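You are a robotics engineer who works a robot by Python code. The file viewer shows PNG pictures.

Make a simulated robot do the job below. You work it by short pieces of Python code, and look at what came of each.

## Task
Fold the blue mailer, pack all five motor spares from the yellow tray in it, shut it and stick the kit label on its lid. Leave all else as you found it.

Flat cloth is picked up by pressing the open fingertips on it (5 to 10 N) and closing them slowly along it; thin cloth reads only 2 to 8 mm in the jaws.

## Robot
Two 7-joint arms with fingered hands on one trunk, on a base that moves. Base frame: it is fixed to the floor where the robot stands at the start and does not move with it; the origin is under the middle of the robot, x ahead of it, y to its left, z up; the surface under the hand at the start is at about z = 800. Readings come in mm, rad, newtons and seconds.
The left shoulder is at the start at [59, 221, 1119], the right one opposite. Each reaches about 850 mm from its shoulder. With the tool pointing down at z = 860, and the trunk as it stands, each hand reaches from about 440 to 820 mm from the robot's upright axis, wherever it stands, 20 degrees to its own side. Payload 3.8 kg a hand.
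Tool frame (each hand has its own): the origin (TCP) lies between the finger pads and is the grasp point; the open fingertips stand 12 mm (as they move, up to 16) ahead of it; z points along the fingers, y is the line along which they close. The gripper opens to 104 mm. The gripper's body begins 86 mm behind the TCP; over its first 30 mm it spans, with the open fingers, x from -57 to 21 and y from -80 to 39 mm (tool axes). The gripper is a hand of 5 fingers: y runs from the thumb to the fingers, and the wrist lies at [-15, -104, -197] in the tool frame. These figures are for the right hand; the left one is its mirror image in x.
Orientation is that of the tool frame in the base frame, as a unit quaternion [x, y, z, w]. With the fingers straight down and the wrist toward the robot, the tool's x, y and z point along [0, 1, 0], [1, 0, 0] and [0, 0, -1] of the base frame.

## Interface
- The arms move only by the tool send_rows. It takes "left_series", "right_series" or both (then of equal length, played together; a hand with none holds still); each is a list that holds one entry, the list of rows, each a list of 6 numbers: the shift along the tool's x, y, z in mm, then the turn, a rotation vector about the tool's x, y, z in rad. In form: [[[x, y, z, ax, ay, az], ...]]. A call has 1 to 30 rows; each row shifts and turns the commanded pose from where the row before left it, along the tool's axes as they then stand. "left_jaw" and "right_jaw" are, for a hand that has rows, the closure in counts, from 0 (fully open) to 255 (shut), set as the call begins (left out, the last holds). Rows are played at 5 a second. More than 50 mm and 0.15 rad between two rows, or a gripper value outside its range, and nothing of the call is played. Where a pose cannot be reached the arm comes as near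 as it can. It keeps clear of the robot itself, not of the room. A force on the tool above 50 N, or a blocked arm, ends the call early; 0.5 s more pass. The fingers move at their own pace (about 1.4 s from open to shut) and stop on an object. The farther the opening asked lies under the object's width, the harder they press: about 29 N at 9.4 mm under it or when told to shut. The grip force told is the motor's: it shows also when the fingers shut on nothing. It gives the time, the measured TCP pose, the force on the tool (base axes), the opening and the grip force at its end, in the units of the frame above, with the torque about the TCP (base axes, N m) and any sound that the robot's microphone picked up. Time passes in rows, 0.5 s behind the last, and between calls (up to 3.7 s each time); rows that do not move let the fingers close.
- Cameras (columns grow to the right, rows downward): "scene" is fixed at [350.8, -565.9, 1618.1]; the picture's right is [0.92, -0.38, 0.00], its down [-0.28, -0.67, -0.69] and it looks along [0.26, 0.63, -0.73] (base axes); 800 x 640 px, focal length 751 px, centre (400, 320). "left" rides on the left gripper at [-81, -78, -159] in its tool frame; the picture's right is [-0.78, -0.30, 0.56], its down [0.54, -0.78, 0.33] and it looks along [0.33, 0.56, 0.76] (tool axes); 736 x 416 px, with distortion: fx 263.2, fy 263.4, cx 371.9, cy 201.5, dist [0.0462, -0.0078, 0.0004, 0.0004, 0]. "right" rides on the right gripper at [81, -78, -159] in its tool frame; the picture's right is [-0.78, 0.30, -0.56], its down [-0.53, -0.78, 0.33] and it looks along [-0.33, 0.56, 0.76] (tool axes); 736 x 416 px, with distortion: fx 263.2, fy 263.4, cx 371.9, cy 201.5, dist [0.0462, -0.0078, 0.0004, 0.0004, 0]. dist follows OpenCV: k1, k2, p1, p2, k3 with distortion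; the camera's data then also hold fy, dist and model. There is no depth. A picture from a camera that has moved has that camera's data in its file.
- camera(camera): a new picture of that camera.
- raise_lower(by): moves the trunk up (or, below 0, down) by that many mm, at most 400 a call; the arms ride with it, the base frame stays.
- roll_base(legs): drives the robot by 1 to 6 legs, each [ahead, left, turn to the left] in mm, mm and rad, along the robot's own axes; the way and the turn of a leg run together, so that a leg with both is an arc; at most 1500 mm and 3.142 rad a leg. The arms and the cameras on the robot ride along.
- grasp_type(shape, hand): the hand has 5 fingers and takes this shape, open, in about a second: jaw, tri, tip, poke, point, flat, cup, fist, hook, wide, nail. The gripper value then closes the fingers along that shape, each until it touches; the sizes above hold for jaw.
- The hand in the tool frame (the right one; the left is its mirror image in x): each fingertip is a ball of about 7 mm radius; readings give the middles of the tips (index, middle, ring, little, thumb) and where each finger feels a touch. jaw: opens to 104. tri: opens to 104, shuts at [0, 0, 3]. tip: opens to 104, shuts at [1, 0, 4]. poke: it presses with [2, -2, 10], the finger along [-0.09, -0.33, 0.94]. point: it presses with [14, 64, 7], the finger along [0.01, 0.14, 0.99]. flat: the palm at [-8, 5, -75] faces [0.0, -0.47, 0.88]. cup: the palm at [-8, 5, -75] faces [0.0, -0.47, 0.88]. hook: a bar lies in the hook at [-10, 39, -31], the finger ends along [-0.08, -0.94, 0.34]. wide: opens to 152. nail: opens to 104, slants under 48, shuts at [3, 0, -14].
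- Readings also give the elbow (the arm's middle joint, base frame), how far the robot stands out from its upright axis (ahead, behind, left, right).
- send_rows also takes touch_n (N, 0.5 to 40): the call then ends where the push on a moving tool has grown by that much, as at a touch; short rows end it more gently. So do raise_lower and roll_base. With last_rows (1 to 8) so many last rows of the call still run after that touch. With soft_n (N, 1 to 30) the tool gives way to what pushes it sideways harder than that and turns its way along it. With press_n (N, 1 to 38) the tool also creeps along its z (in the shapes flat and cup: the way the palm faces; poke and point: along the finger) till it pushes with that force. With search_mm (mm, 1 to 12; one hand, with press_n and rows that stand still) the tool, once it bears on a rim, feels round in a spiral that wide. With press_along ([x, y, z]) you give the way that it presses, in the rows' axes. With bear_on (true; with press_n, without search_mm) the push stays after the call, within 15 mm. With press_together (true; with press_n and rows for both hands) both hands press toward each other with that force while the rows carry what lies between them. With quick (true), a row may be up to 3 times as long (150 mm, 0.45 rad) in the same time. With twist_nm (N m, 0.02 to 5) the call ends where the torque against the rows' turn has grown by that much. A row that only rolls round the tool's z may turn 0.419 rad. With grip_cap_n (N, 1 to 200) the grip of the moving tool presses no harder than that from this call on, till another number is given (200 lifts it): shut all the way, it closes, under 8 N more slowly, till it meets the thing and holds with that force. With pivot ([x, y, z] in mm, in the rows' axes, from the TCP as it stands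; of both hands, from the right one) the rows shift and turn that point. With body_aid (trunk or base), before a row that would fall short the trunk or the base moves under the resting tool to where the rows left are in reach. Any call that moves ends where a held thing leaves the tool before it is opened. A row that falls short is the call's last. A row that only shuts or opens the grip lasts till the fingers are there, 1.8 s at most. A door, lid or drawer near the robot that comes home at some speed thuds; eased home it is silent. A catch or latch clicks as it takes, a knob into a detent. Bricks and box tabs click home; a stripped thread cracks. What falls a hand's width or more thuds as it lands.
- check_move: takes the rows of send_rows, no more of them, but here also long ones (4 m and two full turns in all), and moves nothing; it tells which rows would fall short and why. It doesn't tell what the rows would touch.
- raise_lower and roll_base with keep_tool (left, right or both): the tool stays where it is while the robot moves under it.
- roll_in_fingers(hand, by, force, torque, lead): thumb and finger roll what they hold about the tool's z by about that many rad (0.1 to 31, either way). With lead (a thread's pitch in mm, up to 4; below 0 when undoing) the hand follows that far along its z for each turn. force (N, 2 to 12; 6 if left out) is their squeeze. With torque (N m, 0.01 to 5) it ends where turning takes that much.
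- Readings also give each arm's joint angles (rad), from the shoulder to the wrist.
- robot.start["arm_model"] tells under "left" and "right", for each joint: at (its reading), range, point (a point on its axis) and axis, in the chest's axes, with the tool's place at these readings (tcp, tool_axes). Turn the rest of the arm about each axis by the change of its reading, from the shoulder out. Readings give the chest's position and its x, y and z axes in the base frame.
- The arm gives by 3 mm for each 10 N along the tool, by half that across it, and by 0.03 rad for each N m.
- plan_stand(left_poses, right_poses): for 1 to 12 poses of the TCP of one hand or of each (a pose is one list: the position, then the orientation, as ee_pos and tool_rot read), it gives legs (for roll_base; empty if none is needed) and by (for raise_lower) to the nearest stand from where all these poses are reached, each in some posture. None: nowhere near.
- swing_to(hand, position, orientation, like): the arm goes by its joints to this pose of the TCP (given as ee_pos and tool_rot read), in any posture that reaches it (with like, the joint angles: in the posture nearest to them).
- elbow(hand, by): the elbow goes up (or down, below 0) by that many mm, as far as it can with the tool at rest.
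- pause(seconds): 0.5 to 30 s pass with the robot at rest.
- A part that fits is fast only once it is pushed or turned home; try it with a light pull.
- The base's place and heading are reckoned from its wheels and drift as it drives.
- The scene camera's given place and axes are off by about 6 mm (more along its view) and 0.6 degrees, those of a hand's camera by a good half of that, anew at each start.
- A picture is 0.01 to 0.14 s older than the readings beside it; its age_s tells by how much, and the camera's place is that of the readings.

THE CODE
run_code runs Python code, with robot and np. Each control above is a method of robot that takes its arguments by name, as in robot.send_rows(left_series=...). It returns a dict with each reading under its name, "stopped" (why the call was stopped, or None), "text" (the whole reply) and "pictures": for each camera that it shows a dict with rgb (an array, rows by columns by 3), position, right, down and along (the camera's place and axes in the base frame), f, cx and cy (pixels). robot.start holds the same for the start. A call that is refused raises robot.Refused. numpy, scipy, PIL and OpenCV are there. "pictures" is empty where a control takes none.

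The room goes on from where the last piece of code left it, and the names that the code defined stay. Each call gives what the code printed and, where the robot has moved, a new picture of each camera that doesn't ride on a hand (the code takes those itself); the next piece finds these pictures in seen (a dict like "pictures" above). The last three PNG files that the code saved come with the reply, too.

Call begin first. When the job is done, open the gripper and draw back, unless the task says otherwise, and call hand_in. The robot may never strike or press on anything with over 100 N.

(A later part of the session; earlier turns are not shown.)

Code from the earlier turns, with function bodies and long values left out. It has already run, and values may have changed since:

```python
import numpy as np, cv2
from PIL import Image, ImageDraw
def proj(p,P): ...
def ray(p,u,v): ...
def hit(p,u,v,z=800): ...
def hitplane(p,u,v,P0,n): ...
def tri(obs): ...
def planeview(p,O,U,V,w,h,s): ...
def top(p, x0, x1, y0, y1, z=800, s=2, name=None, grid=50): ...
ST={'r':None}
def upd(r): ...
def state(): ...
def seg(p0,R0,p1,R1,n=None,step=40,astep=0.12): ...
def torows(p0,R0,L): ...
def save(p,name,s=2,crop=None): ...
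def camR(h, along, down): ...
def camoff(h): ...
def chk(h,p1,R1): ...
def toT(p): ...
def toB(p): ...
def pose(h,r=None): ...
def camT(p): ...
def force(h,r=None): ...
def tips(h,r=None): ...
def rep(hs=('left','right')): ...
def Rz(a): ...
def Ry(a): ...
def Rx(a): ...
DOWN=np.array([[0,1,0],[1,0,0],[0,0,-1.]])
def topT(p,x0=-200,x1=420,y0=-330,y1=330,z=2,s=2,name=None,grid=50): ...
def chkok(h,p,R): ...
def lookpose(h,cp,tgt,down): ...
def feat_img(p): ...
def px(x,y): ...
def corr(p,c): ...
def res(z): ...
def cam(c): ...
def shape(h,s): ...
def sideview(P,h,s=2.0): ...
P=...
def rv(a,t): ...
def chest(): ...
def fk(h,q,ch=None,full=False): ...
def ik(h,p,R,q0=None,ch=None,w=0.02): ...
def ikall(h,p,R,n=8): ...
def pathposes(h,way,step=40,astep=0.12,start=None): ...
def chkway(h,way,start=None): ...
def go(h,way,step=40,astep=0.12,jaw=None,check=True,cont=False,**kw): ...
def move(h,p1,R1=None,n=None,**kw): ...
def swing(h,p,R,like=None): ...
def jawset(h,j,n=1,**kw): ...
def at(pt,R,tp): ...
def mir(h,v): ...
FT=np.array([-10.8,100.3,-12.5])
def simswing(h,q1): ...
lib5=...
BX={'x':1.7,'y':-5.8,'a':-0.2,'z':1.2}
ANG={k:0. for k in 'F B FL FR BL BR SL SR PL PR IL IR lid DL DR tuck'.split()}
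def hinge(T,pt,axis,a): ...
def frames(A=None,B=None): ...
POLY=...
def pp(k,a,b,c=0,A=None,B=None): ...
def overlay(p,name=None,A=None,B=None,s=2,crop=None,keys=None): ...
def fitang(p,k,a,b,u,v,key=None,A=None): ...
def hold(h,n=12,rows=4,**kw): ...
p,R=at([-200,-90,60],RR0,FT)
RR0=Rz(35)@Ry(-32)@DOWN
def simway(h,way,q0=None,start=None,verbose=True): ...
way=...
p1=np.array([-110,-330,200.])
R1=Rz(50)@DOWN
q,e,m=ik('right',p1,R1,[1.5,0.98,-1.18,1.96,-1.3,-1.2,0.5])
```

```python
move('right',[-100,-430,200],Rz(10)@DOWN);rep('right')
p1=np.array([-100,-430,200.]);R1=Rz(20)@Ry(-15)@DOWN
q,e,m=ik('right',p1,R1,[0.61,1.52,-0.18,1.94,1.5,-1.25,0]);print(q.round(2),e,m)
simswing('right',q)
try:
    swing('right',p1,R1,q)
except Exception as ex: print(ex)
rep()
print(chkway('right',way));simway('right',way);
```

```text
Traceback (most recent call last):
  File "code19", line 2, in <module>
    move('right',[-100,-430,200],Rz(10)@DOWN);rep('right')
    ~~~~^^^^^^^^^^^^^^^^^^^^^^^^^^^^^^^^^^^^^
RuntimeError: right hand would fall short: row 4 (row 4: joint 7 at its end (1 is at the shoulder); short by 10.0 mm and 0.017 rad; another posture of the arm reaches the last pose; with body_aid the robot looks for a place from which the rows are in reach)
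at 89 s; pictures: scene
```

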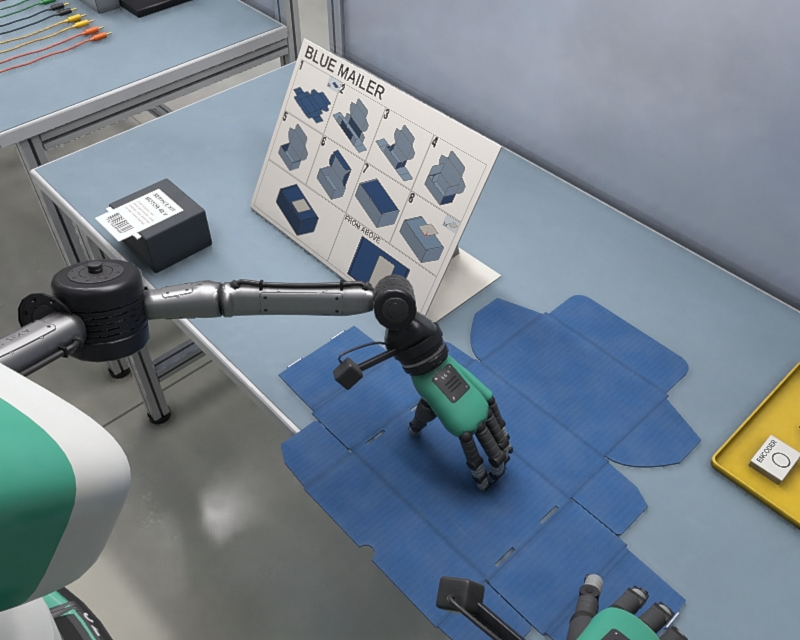

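```python
move('right',[-100,-380,200],DOWN);rep('right')
p1=np.array([-100,-420,200.]);R1=Rz(20)@Ry(-15)@DOWN
q,e,m=ik('right',p1,R1,[0.61,1.52,-0.18,1.94,1.5,-1.25,0]);print(q.round(2),e,m)
simswing('right',q)
try:
    swing('right',p1,R1,q)
except Exception as ex: print(ex)
rep()
print(chkway('right',way));simway('right',way);
```

```text
right p [-101.4 -379.   198. ] F [1.1 0.4 0.1] w 0.0 g 0.1 q [ 0.95  1.74 -0.6   2.13 -1.67  1.09 -2.62] elb [-510. -509.  362.]
   tips [[-5.6, -367.6, 221.6], [5.3, -390.0, 216.6], [-3.4, -412.9, 221.7], [-25.3, -433.8, 233.7], [-44.3, -339.7, 244.7]]
    None {'left_touch': [None, [7.7, 61.9, 11.2], None, None, [0.3, -60.5, 8.5]]}
[ 1.6   1.88 -1.33  2.03  1.88 -0.76 -0.28] 0.022948374433886747 0.48509638202449157
[[-103.0, -378.0, 199.0], [-94.0, -268.0, 263.0], [-61.0, -261.0, 377.0], [-17.0, -356.0, 435.0], [-1.0, -465.0, 385.0], [-33.0, -492.0, 272.0], [-100.0, -420.0, 200.0]]
left p [10.3 19.5 13.6] F [-3.1  2.6 11.7] w 101.9 g 0.0 q [ 1.36  0.47 -1.31  1.24  1.72 -1.07 -0.89] elb [-245.  329.  229.]
   tips [[10.1, -38.8, 11.4], [26.4, -38.4, 11.2], [42.6, -38.2, 15.4], [57.7, -32.9, 34.8], [5.4, 79.1, 9.9]]
right p [-101.1 -419.5  201.1] F [-0.4  0.7  0.4] w 0.0 g 0.1 q [ 1.55  1.88 -1.3   2.03  1.9  -0.75 -0.29] elb [-565. -509.  343.]
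   tips [[-24.1, -379.0, 249.0], [-5.3, -396.0, 247.0], [-6.5, -420.8, 249.7], [-22.1, -448.8, 255.5], [-74.5, -367.9, 261.0]]
    None {'left_touch': [None, [7.9, 62.0, 11.6], None, None, [-0.9, -59.9, 8.8]]}
(False, 'right hand would fall short: row 10, 11, 12, 13, 14 (row 10: joint 3 at its end (1 is at the shoulder); short by 28.0 mm and 0.052 rad; another posture of the arm reaches the last pose; with body_aid the robot looks for a place from which the rows are in reach)')
[-113. -392.  163.] [ 1.51  1.9  -1.36  2.12  1.85 -0.66 -0.28] 0.0 0.39 [-570. -506.  344.]
[-125. -364.  126.] [ 1.36  1.9  -1.34  2.2   1.79 -0.54 -0.26] 0.0 0.32 [-567. -506.  354.]
[-137. -337.   88.] [ 1.14  1.89 -1.27  2.25  1.7  -0.41 -0.2 ] 0.0 0.26 [-554. -507.  365.]
[-149. -309.   50.] [ 0.83  1.85 -1.1   2.29  1.49 -0.29 -0.03] 0.1 0.23 [-529. -509.  375.]
[-180. -291.   31.] [ 0.94  1.89 -1.33  2.34  1.7  -0.17 -0.38] 0.0 0.17 [-545. -507.  373.]
[-211. -274.   13.] [ 1.33  1.92 -1.81  2.37  2.03 -0.18 -0.92] 0.1 0.14 [-574. -505.  344.]
[-241. -256.   -6.] [ 1.63  1.99 -2.18  2.38  2.26 -0.25 -1.36] 0.2 0.14 [-604. -497.  316.]
[-249. -213.  -32.] [ 0.23  1.78 -1.11  2.4   1.59  0.39 -0.6 ] 0.1 0.11 [-495. -512.  358.]
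[-257. -169.  -58.] [ 0.08  1.56 -1.07  2.38  1.78  0.51 -0.95] 0.1 0.14 [-494. -513.  293.]
[-265. -126.  -84.] [ 0.    1.32 -1.08  2.3   1.78  0.6  -1.12] 0.1 0.21 [-508. -497.  223.]
[-242. -106.  -84.] [ 0.08  1.23 -1.08  2.28  1.93  0.55 -1.27] 0.1 0.24 [-503. -487.  199.]
[-218.  -86.  -84.] [ 0.25  1.16 -1.19  2.24  2.09  0.56 -1.39] 0.1 0.27 [-483. -477.  181.]
at 96 s; pictures: scene
```

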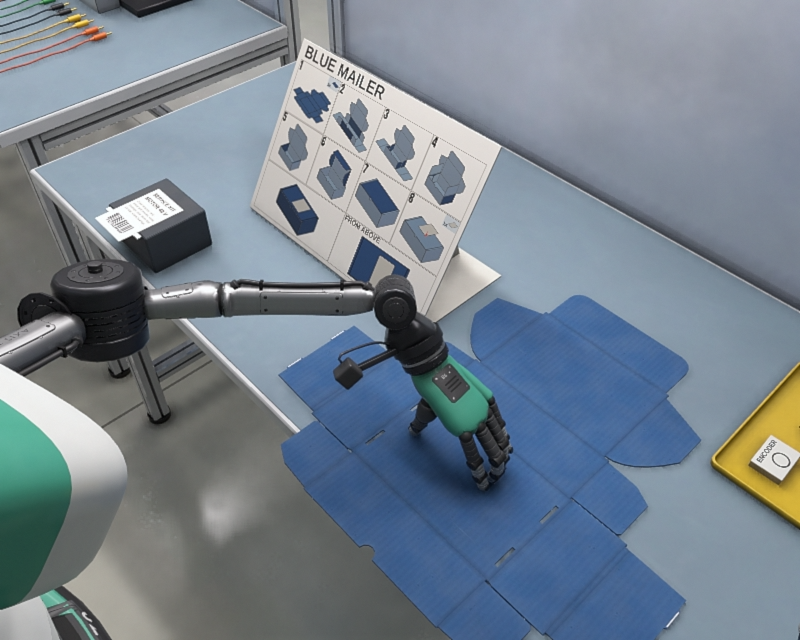

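```python
def elbow(h,by): 
    r=upd(robot.elbow(hand=h,by=by));return r
go('right',[at([-80,-270,110],Rz(30)@Ry(-15)@DOWN,FT)]);rep('right')
elbow('right',-200);rep('right')
way=way[1:]
print(chkway('right',way))
```

```text
right p [-165.1 -307.7   70.3] F [ 0.1  0.1 -0.1] w 0.0 g 0.1 q [ 1.36  1.94 -1.57  2.37  1.57 -0.32 -0.2 ] elb [-578. -502.  352.]
   tips [[-96.4, -254.5, 118.2], [-74.9, -268.0, 116.3], [-72.9, -291.4, 118.7], [-82.4, -322.9, 125.0], [-148.0, -252.1, 130.1]]
    None {'left_touch': [None, [8.0, 62.0, 11.2], None, None, [-0.3, -59.8, 8.4]]}
right p [-165.  -308.    70.7] F [ 0.4 -0.3  0.2] w 0.0 g 0.0 q [ 2.67  2.38 -2.5   2.37  1.3  -1.03 -0.35] elb [-601. -436.  145.]
   tips [[-96.1, -254.9, 118.6], [-74.7, -268.5, 116.7], [-72.7, -291.9, 119.0], [-82.3, -323.3, 125.2], [-147.7, -252.5, 130.6]]
    None {'left_touch': [None, [7.4, 62.8, 11.2], None, None, None]}
(False, 'right hand would fall short: row 5, 6, 7, 8, 9 (row 5: joint 3 at its end (1 is at the shoulder); short by 28.0 mm and 0.052 rad; another posture of the arm reaches the last pose; with body_aid the robot looks for a place from which the rows are in reach)')
at 100 s; pictures: scene
```

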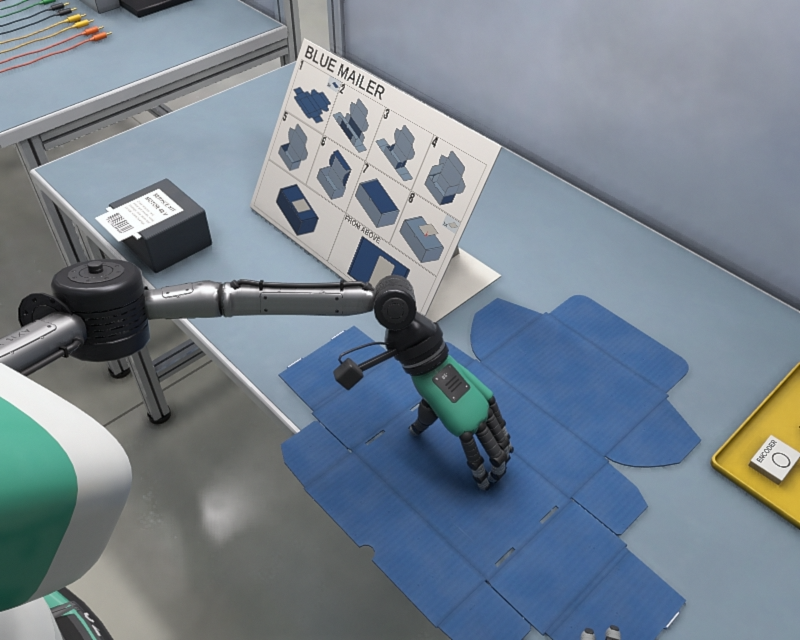

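```python
move('right',[-165,-330,170],check=False);rep('right')
p1,R1=pose('right')
for like in ([-0.47,0.76,0.64,2.37,1.3,-1.03,-0.35],[0.2,0.9,-0.3,2.3,0.5,-0.9,0.3]):
    q,e,m=ik('right',p1,R1,like,w=0.001);print(q.round(2),e,m);simswing('right',q)
```

```text
right p [-166.6 -330.1  170.6] F [-0.7 -0.4  0.4] w 0.0 g 0.2 q [ 2.52  2.14 -2.1   2.37  1.6  -1.07 -0.24] elb [-591. -482.  213.]
   tips [[-97.7, -277.0, 218.5], [-76.2, -290.6, 216.6], [-74.3, -314.0, 218.9], [-83.8, -345.4, 225.1], [-149.2, -274.5, 230.5]]
    None {'left_touch': [None, [8.5, 62.4, 12.0], None, None, [-0.4, -60.1, 8.8]]}
[-0.31  0.87  0.85  2.37  1.48 -1.28 -0.24] 0.00024795069536574576 0.1458649922506079
[[-167.0, -331.0, 171.0], [-168.0, -357.0, 192.0], [-148.0, -313.0, 207.0], [-137.0, -242.0, 210.0], [-136.0, -201.0, 212.0], [-137.0, -230.0, 205.0], [-167.0, -330.0, 171.0]]
[-0.22  0.82  0.81  2.37  1.45 -1.34 -0.24] 0.001192853671271667 0.14587189609824547
[[-167.0, -331.0, 171.0], [-167.0, -357.0, 194.0], [-147.0, -312.0, 210.0], [-135.0, -241.0, 215.0], [-134.0, -200.0, 219.0], [-136.0, -229.0, 210.0], [-167.0, -330.0, 171.0]]
at 102 s; pictures: scene
```

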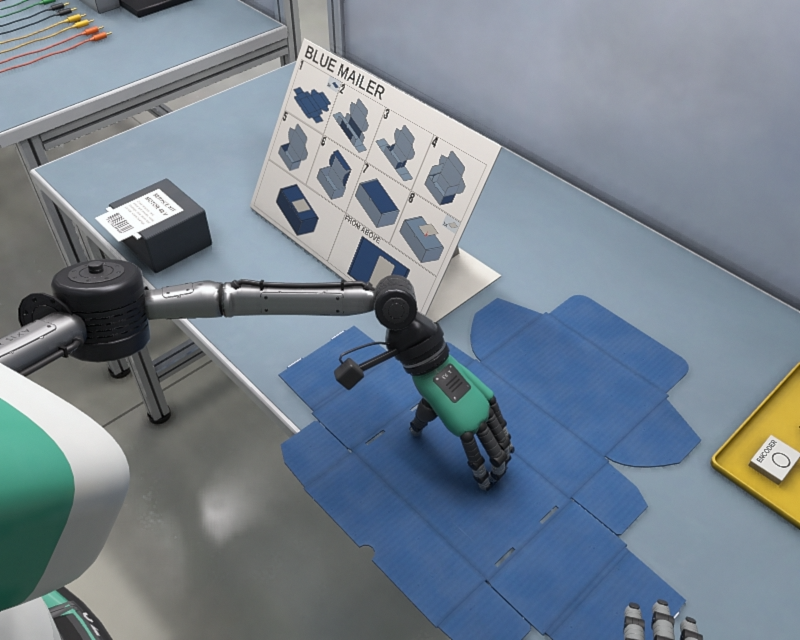

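```python
swing('right',p1,R1,q);rep('right')
way=[at([-170,-200,60],Rz(45)@Ry(-20)@DOWN,FT),at([-198,-90,20],RR0,FT),at([-198,-70,-22],RR0,FT),at([-150,-50,-22],RR0,FT)]
print(chkway('right',way));simway('right',way);
```

```text
right p [-166.9 -330.1  170.7] F [0.1 0.3 0.5] w 0.0 g 0.1 q [-0.79  1.04  1.16  2.37  1.65 -0.98 -0.24] elb [-599. -486.  245.]
   tips [[-97.6, -277.3, 218.4], [-76.3, -291.0, 216.4], [-74.4, -314.4, 218.7], [-84.1, -345.8, 225.0], [-149.1, -274.6, 230.5]]
    None {'left_touch': [None, [7.7, 62.3, 10.8], None, None, [-3.1, -58.9, 8.0]]}
(True, 'every row is in reach')
[-186. -312.  132.] [-0.36  0.69  0.8   2.42  1.44 -1.27 -0.39] 0.1 0.09 [-594. -424.  132.]
[-204. -293.   92.] [-0.42  0.54  0.73  2.45  1.42 -1.26 -0.57] 0.1 0.06 [-620. -387.  111.]
[-223. -275.   53.] [-0.48  0.41  0.66  2.45  1.4  -1.24 -0.76] 0.1 0.07 [-645. -353.  102.]
[-241. -256.   14.] [-0.55  0.32  0.59  2.42  1.41 -1.2  -0.96] 0.1 0.1 [-666. -327.  103.]
[-250. -213.   -5.] [-0.67  0.21  0.45  2.47  1.32 -1.02 -1.03] 0.2 0.04 [-697. -293.  114.]
[-259. -169.  -25.] [-0.8   0.21  0.26  2.48  1.28 -0.76 -1.11] 0.2 0.03 [-722. -288.  139.]
[-268. -126.  -44.] [-0.87  0.65 -0.04  2.44  0.95 -0.14 -0.69] 0.1 0.08 [-691. -396.  180.]
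[-268. -106.  -86.] [-0.71  0.74 -0.27  2.3  -0.84 -0.07  1.09] 0.2 0.22 [-657. -412.  161.]
[-220.  -86.  -86.] [-0.15  1.03 -0.77  2.23 -1.   -0.39  1.55] 0.0 0.28 [-537. -461.  158.]
at 108 s; pictures: scene
```

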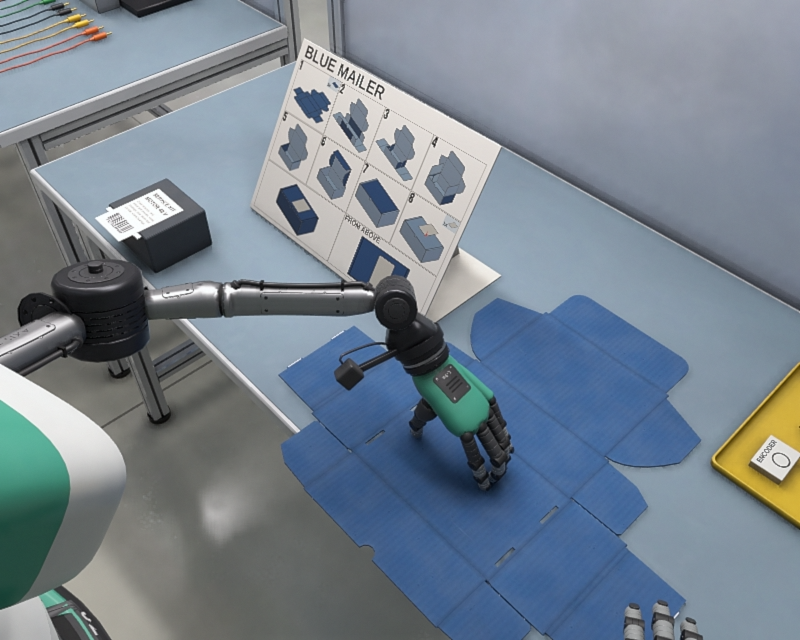

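```python
go('right',way[:3],step=30);rep('right')
save(cam('right'),'a.png')
```

```text
right p [-267.  -106.3  -87.3] F [0.1 0.2 0.9] w 0.0 g 0.1 q [-0.78  0.47 -0.13  2.3   1.25 -0.21 -1.15] elb [-698. -352.  144.]
   tips [[-217.7, -57.2, -16.4], [-195.1, -68.7, -14.9], [-191.1, -91.9, -15.5], [-198.3, -124.6, -16.5], [-270.6, -60.5, -17.6]]
    None {'left_touch': [None, [8.3, 61.4, 10.7], None, None, [-0.7, -56.0, 9.7]]}
at 114 s; pictures: scene, a.png
```

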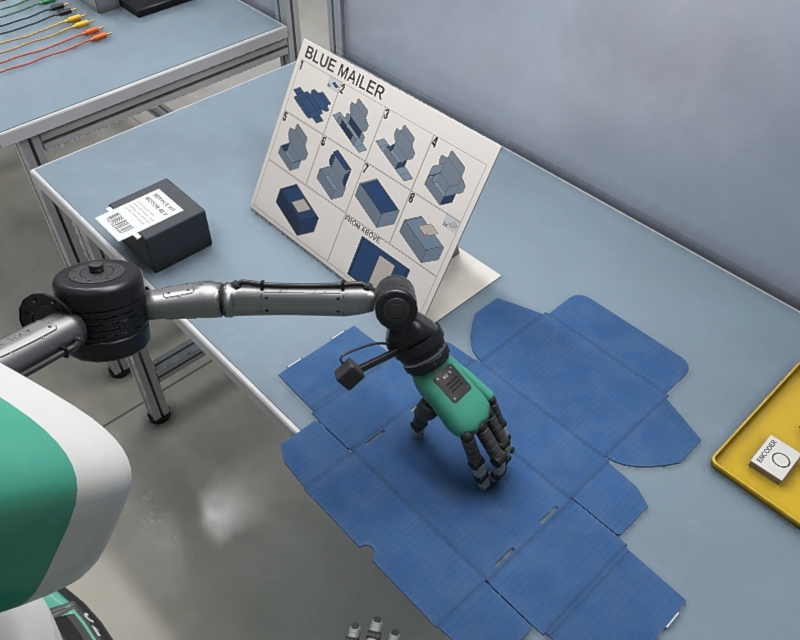

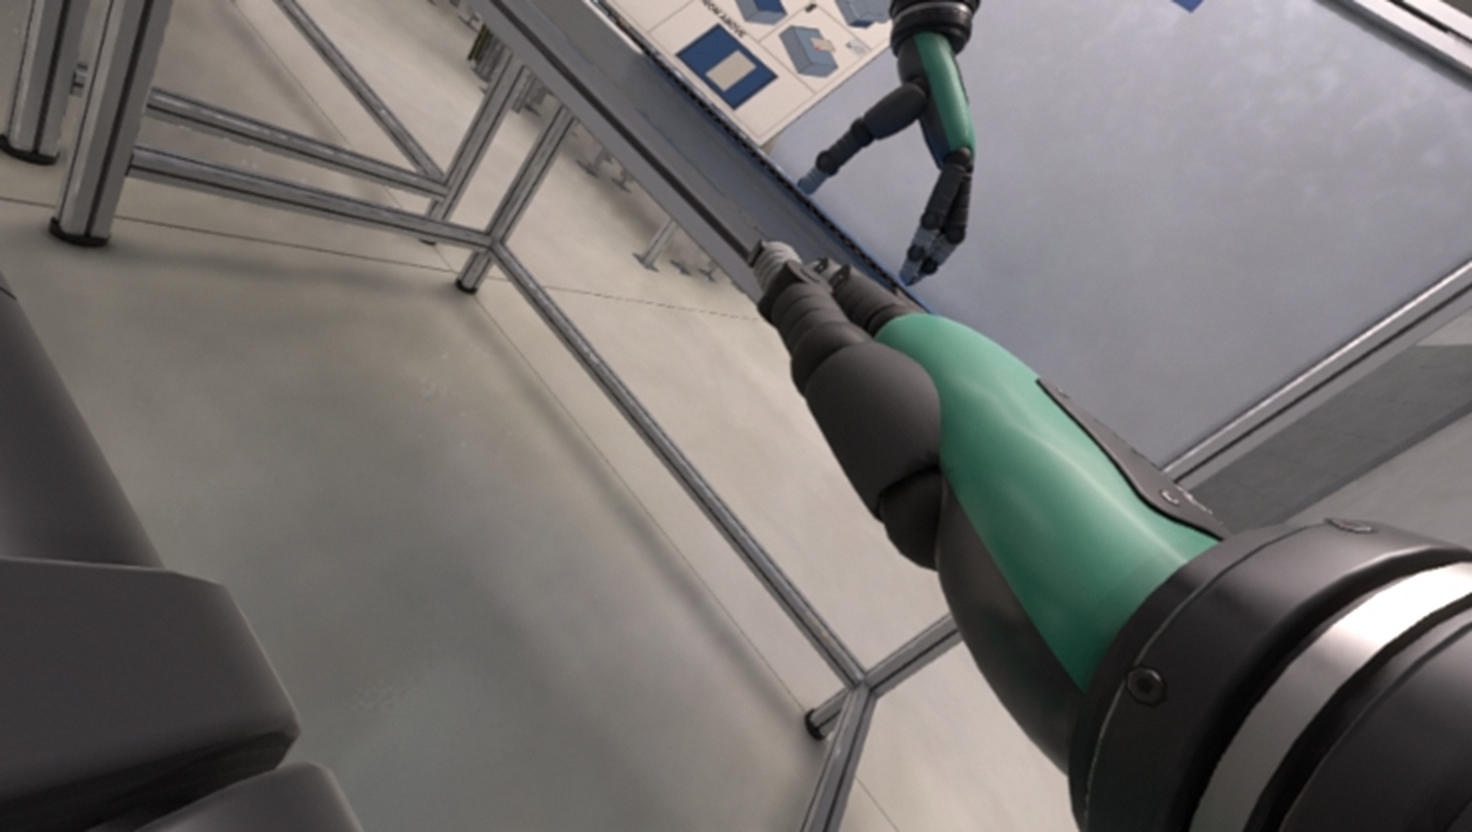

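```python
FT=np.array(ST['r']['right_fingertips'][1]);print(ST['r']['right_fingertips'])
def fw(th,y=-42,r=63,off=9):
    t=np.radians(th);pt=np.array([-75,y,1])+r*np.array([-np.cos(t),0,np.sin(t)])+off*np.array([-np.sin(t),0,-np.cos(t)])
    return at(pt,Rz(30)@Ry(-32+min(25,max(0,th)*0.3))@DOWN,FT)
go('right',[fw(-9,r=100),fw(-9)],step=20);rep('right')
for th in (10,25,45):
    go('right',[fw(th-10),fw(th-5),fw(th)],step=8,cont=True);state();rep()
overlay(cam('scene'),'a.png',A={'F':45},crop=(250,300,650,640),s=2.5,keys=['F','FL','FR','base'])
go('right',[fw(30),fw(15),fw(0)],step=10,cont=True);state();rep()
P=cam('scene');overlay(P,'b.png',A={'F':25},crop=(250,300,650,640),s=2.5,keys=['F','FL','FR','base'])
```

```text
[[11.6, 95.7, -23.9], [-10.8, 106.6, -18.9], [-32.1, 97.6, -23.7], [-54.6, 76.1, -35.9], [39.4, 56.8, -46.8]]
right p [-212.   -73.7  -88.1] F [-0.1 -0.5 -0.5] w 0.0 g 0.0 q [-0.6   0.16 -0.19  2.23  0.8  -0.36 -0.88] elb [-682. -264.   97.]
   tips [[-159.1, -29.2, -16.8], [-137.5, -42.6, -15.2], [-135.6, -66.1, -15.9], [-145.6, -98.0, -17.0], [-212.1, -28.0, -18.3]]
    None {'left_touch': [None, [7.9, 61.3, 11.1], None, None, [-1.7, -59.3, 9.2]]}
left p [12.9 18.6 13. ] F [ 0.9  0.1 12.2] w 95.3 g 0.1 q [ 1.36  0.48 -1.31  1.25  1.71 -1.07 -0.88] elb [-248.  329.  227.]
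   tips [[13.0, -39.6, 10.7], [29.0, -38.9, 10.1], [45.5, -38.9, 14.7], [60.6, -33.5, 34.1], [7.6, 74.6, 9.7]]
right p [-217.9  -74.8  -64.6] F [-1.  -0.6 -2.9] w 0.0 g 0.1 q [-0.62  0.15 -0.19  2.35  0.57 -0.48 -0.67] elb [-689. -262.   95.]
   tips [[-161.6, -28.6, 2.9], [-141.6, -41.8, 4.4], [-137.8, -66.4, 4.9], [-148.3, -97.4, 3.9], [-214.5, -27.2, 3.9]]
    None {'left_touch': [None, [8.5, 62.7, 10.8], None, None, [-1.2, -58.5, 9.4]], 'right_touch': [None, [-11.5, 100.4, -39.7], [-32.4, 89.2, -44.1], None, None]}
left p [12.8 17.3 14.6] F [ 0.1 -0.  13.1] w 95.4 g 0.0 q [ 1.37  0.47 -1.3   1.25  1.72 -1.07 -0.88] elb [-245.  326.  227.]
   tips [[12.8, -41.0, 12.4], [28.8, -40.3, 11.7], [45.3, -40.3, 16.3], [60.4, -35.0, 35.7], [6.7, 73.0, 11.2]]
right p [-221.3  -78.   -43.3] F [-0.4 -0.9 -3.7] w 0.0 g 0.0 q [-0.61  0.12 -0.2   2.45  0.4  -0.66 -0.51] elb [-688. -253.   94.]
   tips [[-160.2, -29.4, 18.2], [-139.2, -43.2, 20.4], [-137.7, -66.3, 17.6], [-147.0, -98.2, 21.0], [-213.0, -27.7, 22.8]]
    None {'left_touch': [None, [7.4, 61.6, 12.1], None, None, [-2.9, -60.1, 9.3]], 'right_touch': [None, None, [-34.3, 90.1, -41.9], None, None]}
Traceback (most recent call last):
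  File "code25", line 8, in <module>
    go('right',[fw(th-10),fw(th-5),fw(th)],step=8,cont=True);state();rep()
    ~~^^^^^^^^^^^^^^^^^^^^^^^^^^^^^^^^^^^^^^^^^^^^^^^^^^^^^^
RuntimeError: right hand would fall short: row 2, 3 (row 2: joint 4 at its end (1 is at the shoulder); short by 5.0 mm and 0.017 rad; the last pose is in reach with the trunk moved by 50.0 mm; with body_aid the robot looks for a place from which the rows are in reach)
at 122 s; pictures: scene
```

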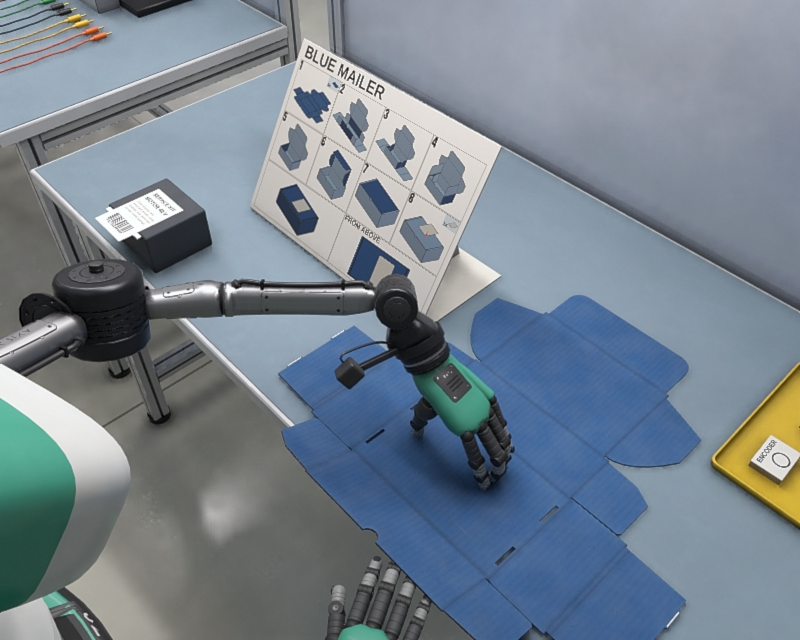

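```python
P=cam('scene');overlay(P,'a.png',A={'F':20},crop=(250,300,650,640),s=3,keys=['F','FL','FR','base'])
overlay(cam('left'),'b.png',A={'F':20},keys=['F','FL','FR','base'])
overlay(cam('right'),'c.png',A={'F':20},keys=['F','FL','FR','base'])
```

```text
at 126 s; pictures: a.png, b.png, c.png
```

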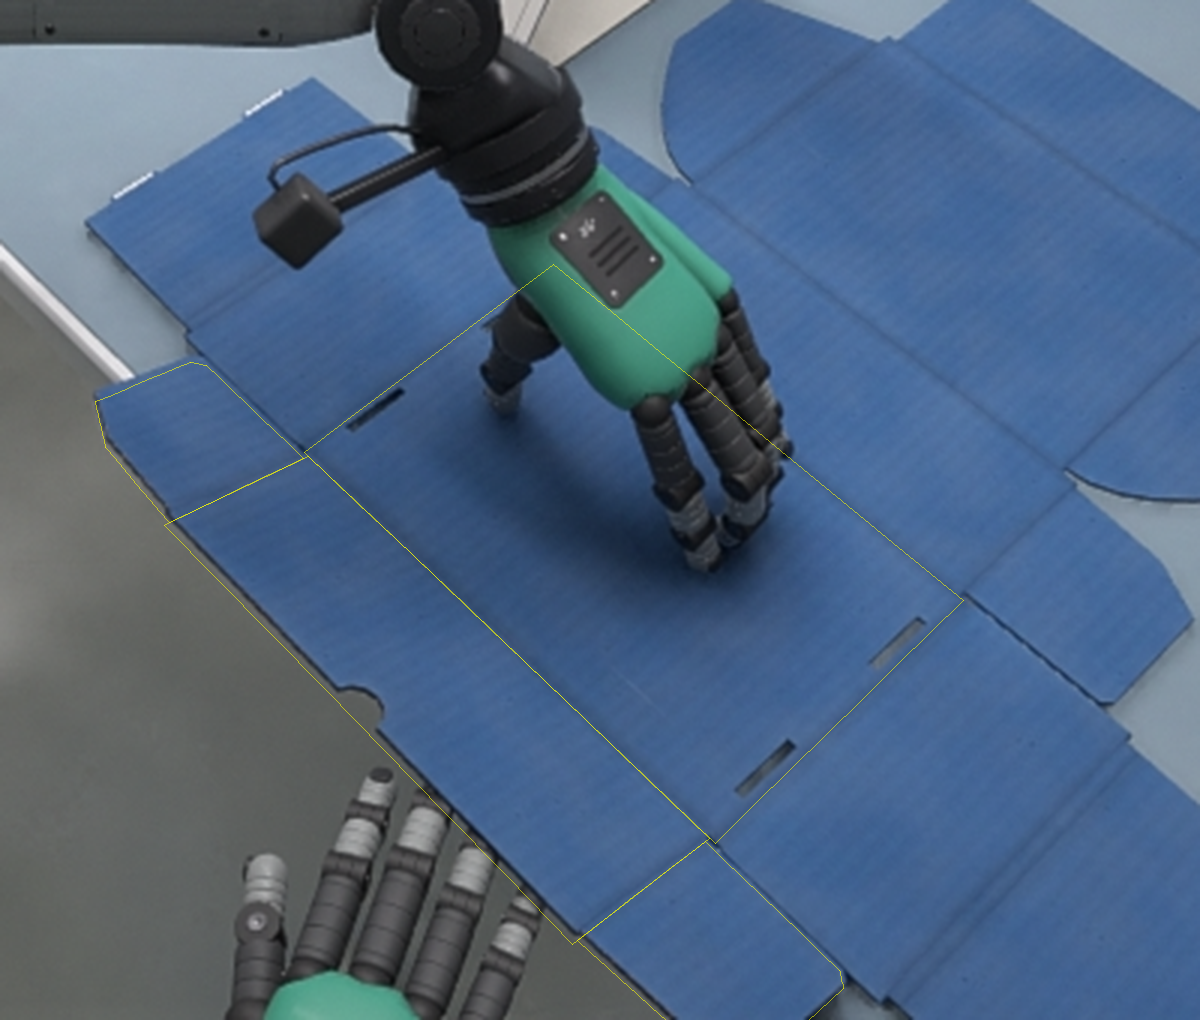

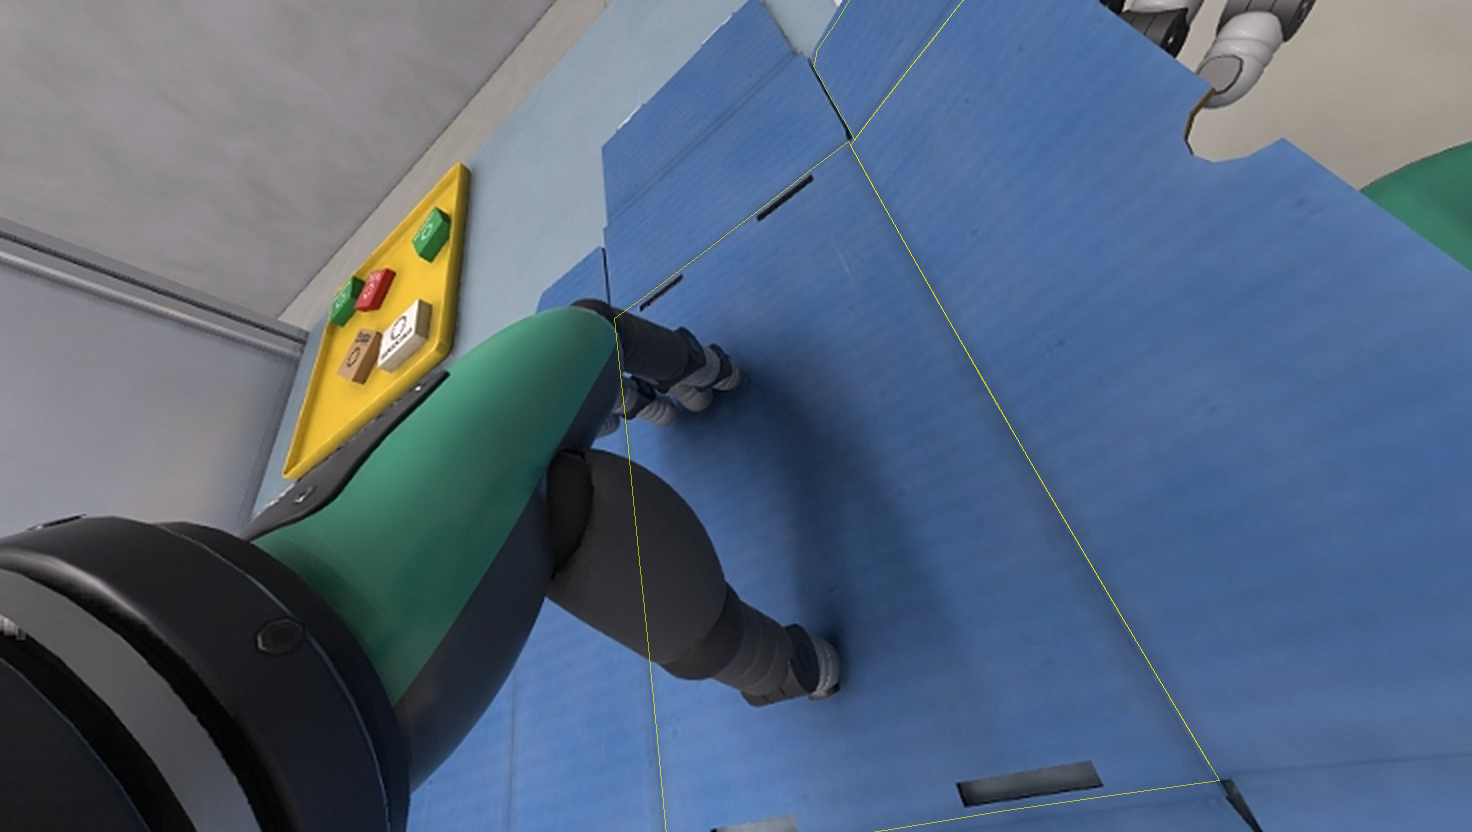

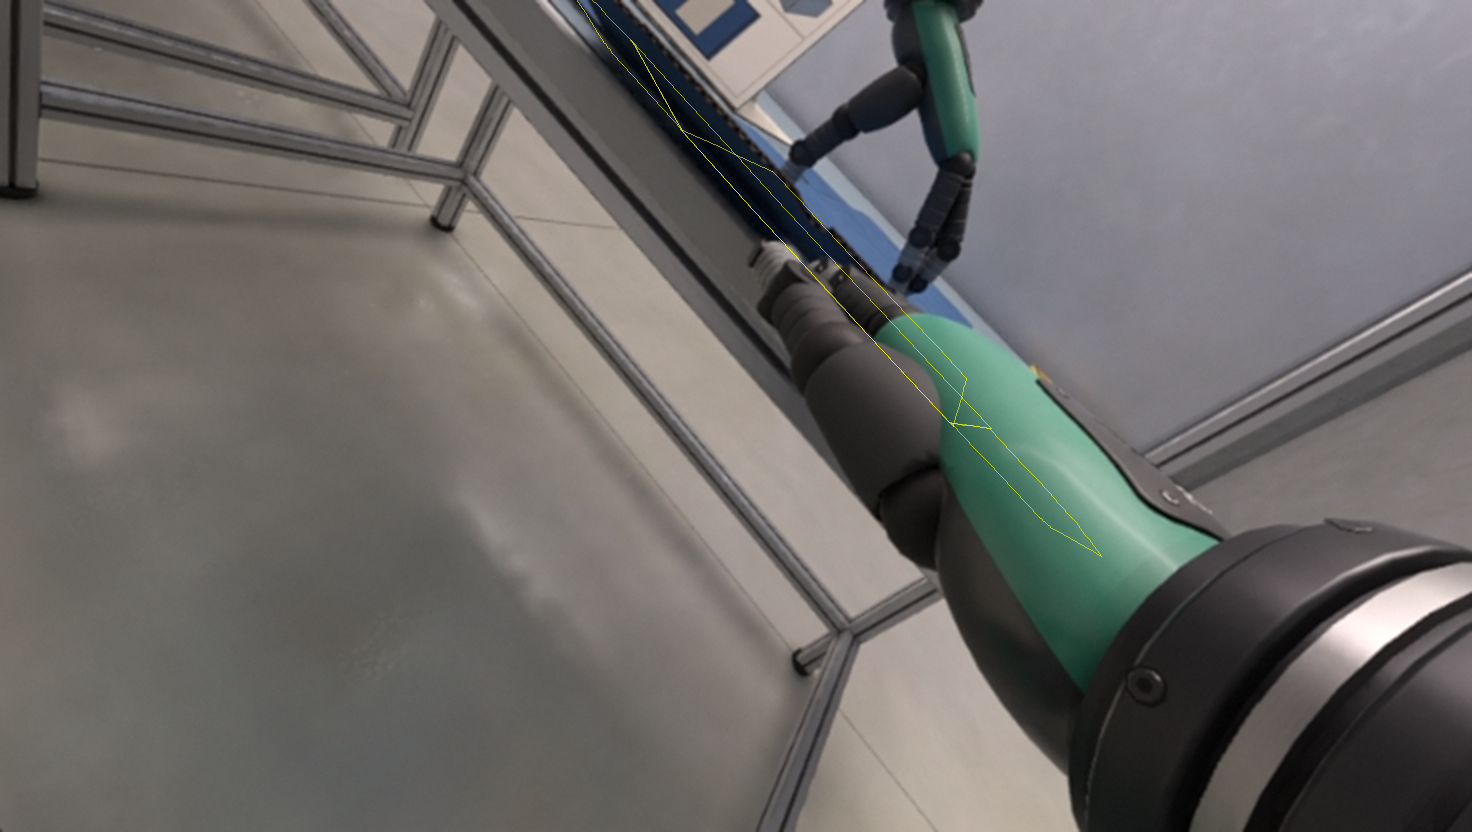

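```python
go('right',[fw(10),fw(0),fw(-12)],step=10,cont=True);state();rep()
P=cam('scene');overlay(P,'a.png',A={'F':0},crop=(250,300,650,640),s=3,keys=['F','FL','FR','base'])
go('right',[fw(-9,r=115)],step=20,cont=True)
p,R=pose('left');move('left',p+[0,0,30],step=10,jaw=0);rep('left')
upd(robot.raise_lower(by=80));rep();print(chest()[0],ST['r']['trunk travel left (down, up)'])
```

```text
left p [11.8 19.1 13.4] F [ 0.9 -0.4 10.9] w 94.0 g 0.2 q [ 1.36  0.47 -1.3   1.25  1.71 -1.07 -0.88] elb [-242.  328.  228.]
   tips [[11.8, -39.1, 11.2], [27.8, -38.5, 10.5], [44.3, -38.4, 15.1], [59.4, -33.1, 34.5], [5.7, 74.9, 10.0]]
right p [-211.4  -75.8  -93.3] F [ 0.1 -0.   0.2] w 0.0 g 0.0 q [-0.55  0.33 -0.26  2.22  0.52 -0.26 -0.49] elb [-666. -308.   95.]
   tips [[-158.1, -31.4, -22.3], [-138.0, -45.3, -20.6], [-133.6, -69.3, -21.5], [-144.8, -100.2, -22.4], [-211.1, -29.9, -23.6]]
    None {'left_touch': [None, [8.0, 62.1, 10.8], None, None, [-2.0, -59.7, 9.2]]}
left p [11.3 18.9 34.9] F [-0.2 -0.7 -0.7] w 97.9 g 0.0 q [ 1.4   0.48 -1.29  1.28  1.7  -1.12 -0.83] elb [-243.  330.  238.]
   tips [[11.5, -39.3, 31.4], [27.5, -38.5, 30.7], [44.1, -38.5, 35.2], [59.2, -33.5, 54.6], [5.8, 77.3, 33.3]]
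left p [ 11.6  19.4 113. ] F [ 0.7 -0.2  0.9] w 97.0 g 0.0 q [ 1.09  0.27 -0.83  1.1   1.33 -1.36 -0.94] elb [-270.  278.  271.]
   tips [[11.7, -38.8, 109.3], [27.7, -38.0, 108.5], [44.3, -38.1, 112.9], [59.6, -33.2, 132.2], [6.0, 78.5, 112.6]]
right p [-262.2  -72.7  -18.3] F [-0.3  1.1  0.3] w 0.0 g 0.1 q [-0.7   0.41 -0.31  2.21  0.25 -0.15 -0.21] elb [-701. -333.  191.]
   tips [[-208.8, -28.4, 52.7], [-188.7, -42.3, 54.4], [-184.3, -66.4, 53.4], [-195.5, -97.2, 52.5], [-261.7, -27.0, 51.5]]
[-566.20262519   -0.9783814   410.8       ] [-281.0, 175.0]
at 136 s; pictures: scene, a.png
```

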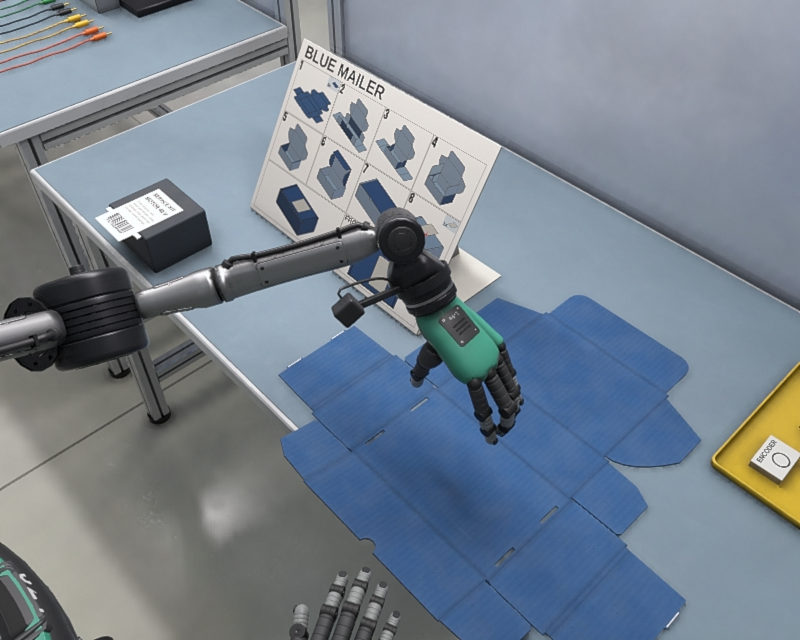

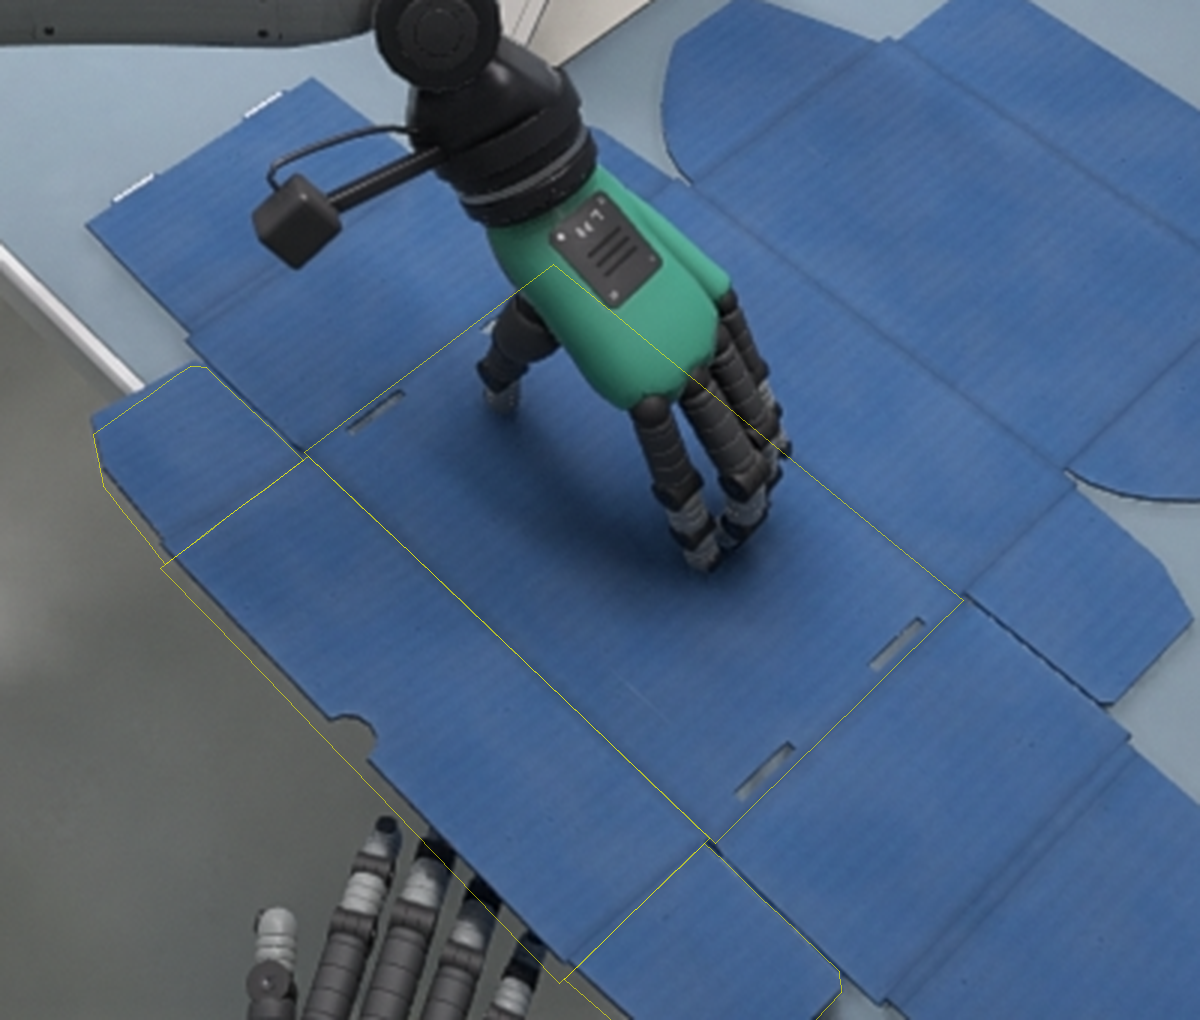

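```python
RL=Rz(-88)@DOWN
move('left',[-14,25,22],RL);rep('left')
go('left',[([-14,25,9],RL)],step=3,cont=True);state();rep('left')
def fw(th,y=-50,r=63,off=9):
    t=np.radians(th);pt=np.array([-75,y,1])+r*np.array([-np.cos(t),0,np.sin(t)])+off*np.array([-np.sin(t),0,-np.cos(t)])
    return at(pt,Rz(30)@Ry(-32+min(18,max(0,th)*0.2))@DOWN,FT)
way=[fw(-3,r=112),fw(-3)]
print(chkway('right',way+[fw(t) for t in range(10,111,10)]))
```

```text
left p [-15.5  24.8  23.8] F [ 0.4 -0.4  0.4] w 97.0 g 0.1 q [ 0.94  0.28 -0.84  1.08  1.32 -1.26 -1.09] elb [-300.  279.  236.]
   tips [[-18.6, -33.4, 20.5], [-2.6, -33.6, 19.8], [13.9, -34.5, 24.2], [29.5, -30.3, 43.5], [-17.8, 84.0, 23.0]]
left p [-14.3  24.4  14.6] F [-0.9  1.5  5.6] w 97.7 g 0.0 q [ 0.93  0.27 -0.84  1.05  1.32 -1.24 -1.12] elb [-299.  275.  235.]
   tips [[-17.3, -33.8, 12.2], [-1.9, -33.9, 11.7], [15.2, -34.7, 16.0], [30.7, -30.3, 35.3], [-16.8, 83.6, 12.9]]
    None {'left_touch': [None, [8.3, 61.1, 12.3], None, None, None]}
(True, 'every row is in reach')
at 141 s; pictures: scene
```

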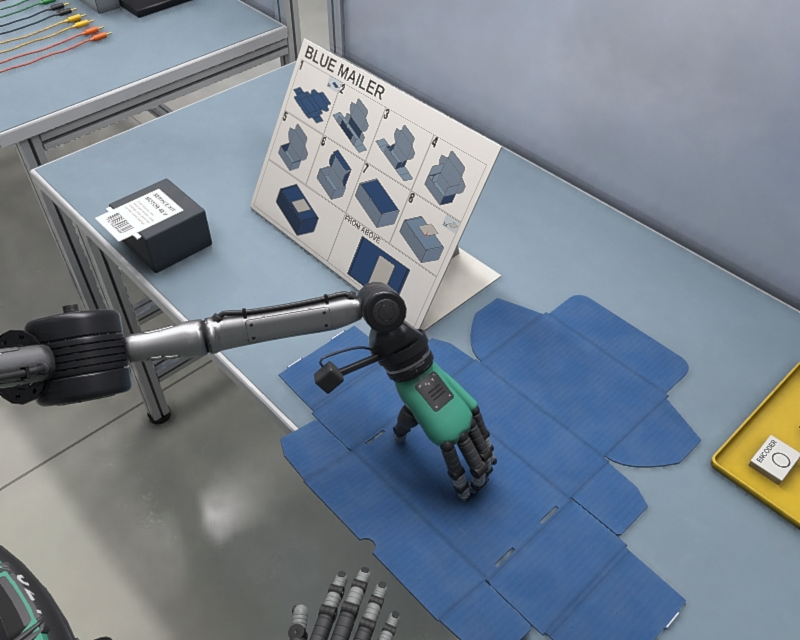

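```python
go('left',[([-14,25,3],RL)],step=2,cont=True);state();rep('left')
go('right',way,step=20);rep('right')
go('right',[fw(t) for t in range(5,61,5)],step=8,cont=True);state();rep()
overlay(cam('scene'),'a.png',A={'F':60},crop=(250,300,650,640),s=2.5,keys=['F','FL','FR','base'])
```

```text
left p [-13.6  24.4  13.1] F [-2.6  3.2 12.4] w 96.6 g 0.1 q [ 0.92  0.26 -0.83  1.04  1.33 -1.24 -1.14] elb [-299.  274.  229.]
   tips [[-16.7, -33.9, 11.2], [-0.3, -34.5, 10.4], [15.8, -34.8, 15.2], [31.1, -30.2, 34.6], [-15.4, 84.1, 11.0]]
    None {'left_touch': [None, [8.2, 62.0, 11.0], None, None, [-0.3, -59.8, 8.2]]}
right p [-212.9  -81.3  -82. ] F [-1.2 -0.8 -0.6] w 0.0 g 0.0 q [-0.43  0.45 -0.4   1.89  0.31 -0.04 -0.15] elb [-633. -338.  162.]
   tips [[-159.7, -36.9, -10.9], [-139.6, -50.8, -9.2], [-135.2, -74.8, -10.1], [-146.2, -105.7, -11.1], [-212.7, -35.6, -12.1]]
    None {'left_touch': [None, [7.6, 61.9, 10.1], None, None, [-2.9, -61.8, 7.9]]}
left p [-12.   23.1  12.5] F [ 2.4  0.4 12.4] w 93.9 g 0.0 q [ 0.93  0.26 -0.84  1.04  1.32 -1.23 -1.13] elb [-299.  273.  232.]
   tips [[-14.7, -35.1, 10.1], [2.3, -37.6, 11.1], [17.9, -35.9, 14.1], [33.2, -31.2, 33.5], [-15.7, 79.2, 9.5]]
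right p [-201.3  -89.1   -3.6] F [-3.1  0.1 -3.7] w 0.0 g 0.1 q [-0.41  0.4  -0.3   2.23  0.28 -0.65 -0.09] elb [-630. -330.  153.]
   tips [[-135.8, -38.5, 51.2], [-116.8, -52.3, 44.9], [-111.5, -74.9, 53.4], [-122.3, -107.1, 55.4], [-188.1, -36.6, 59.9]]
    None {'left_touch': [None, [8.6, 63.1, 10.8], None, None, [-4.1, -61.0, 8.5]], 'right_touch': [None, None, [-36.3, 106.6, -25.2], None, None]}
at 151 s; pictures: scene, a.png
```

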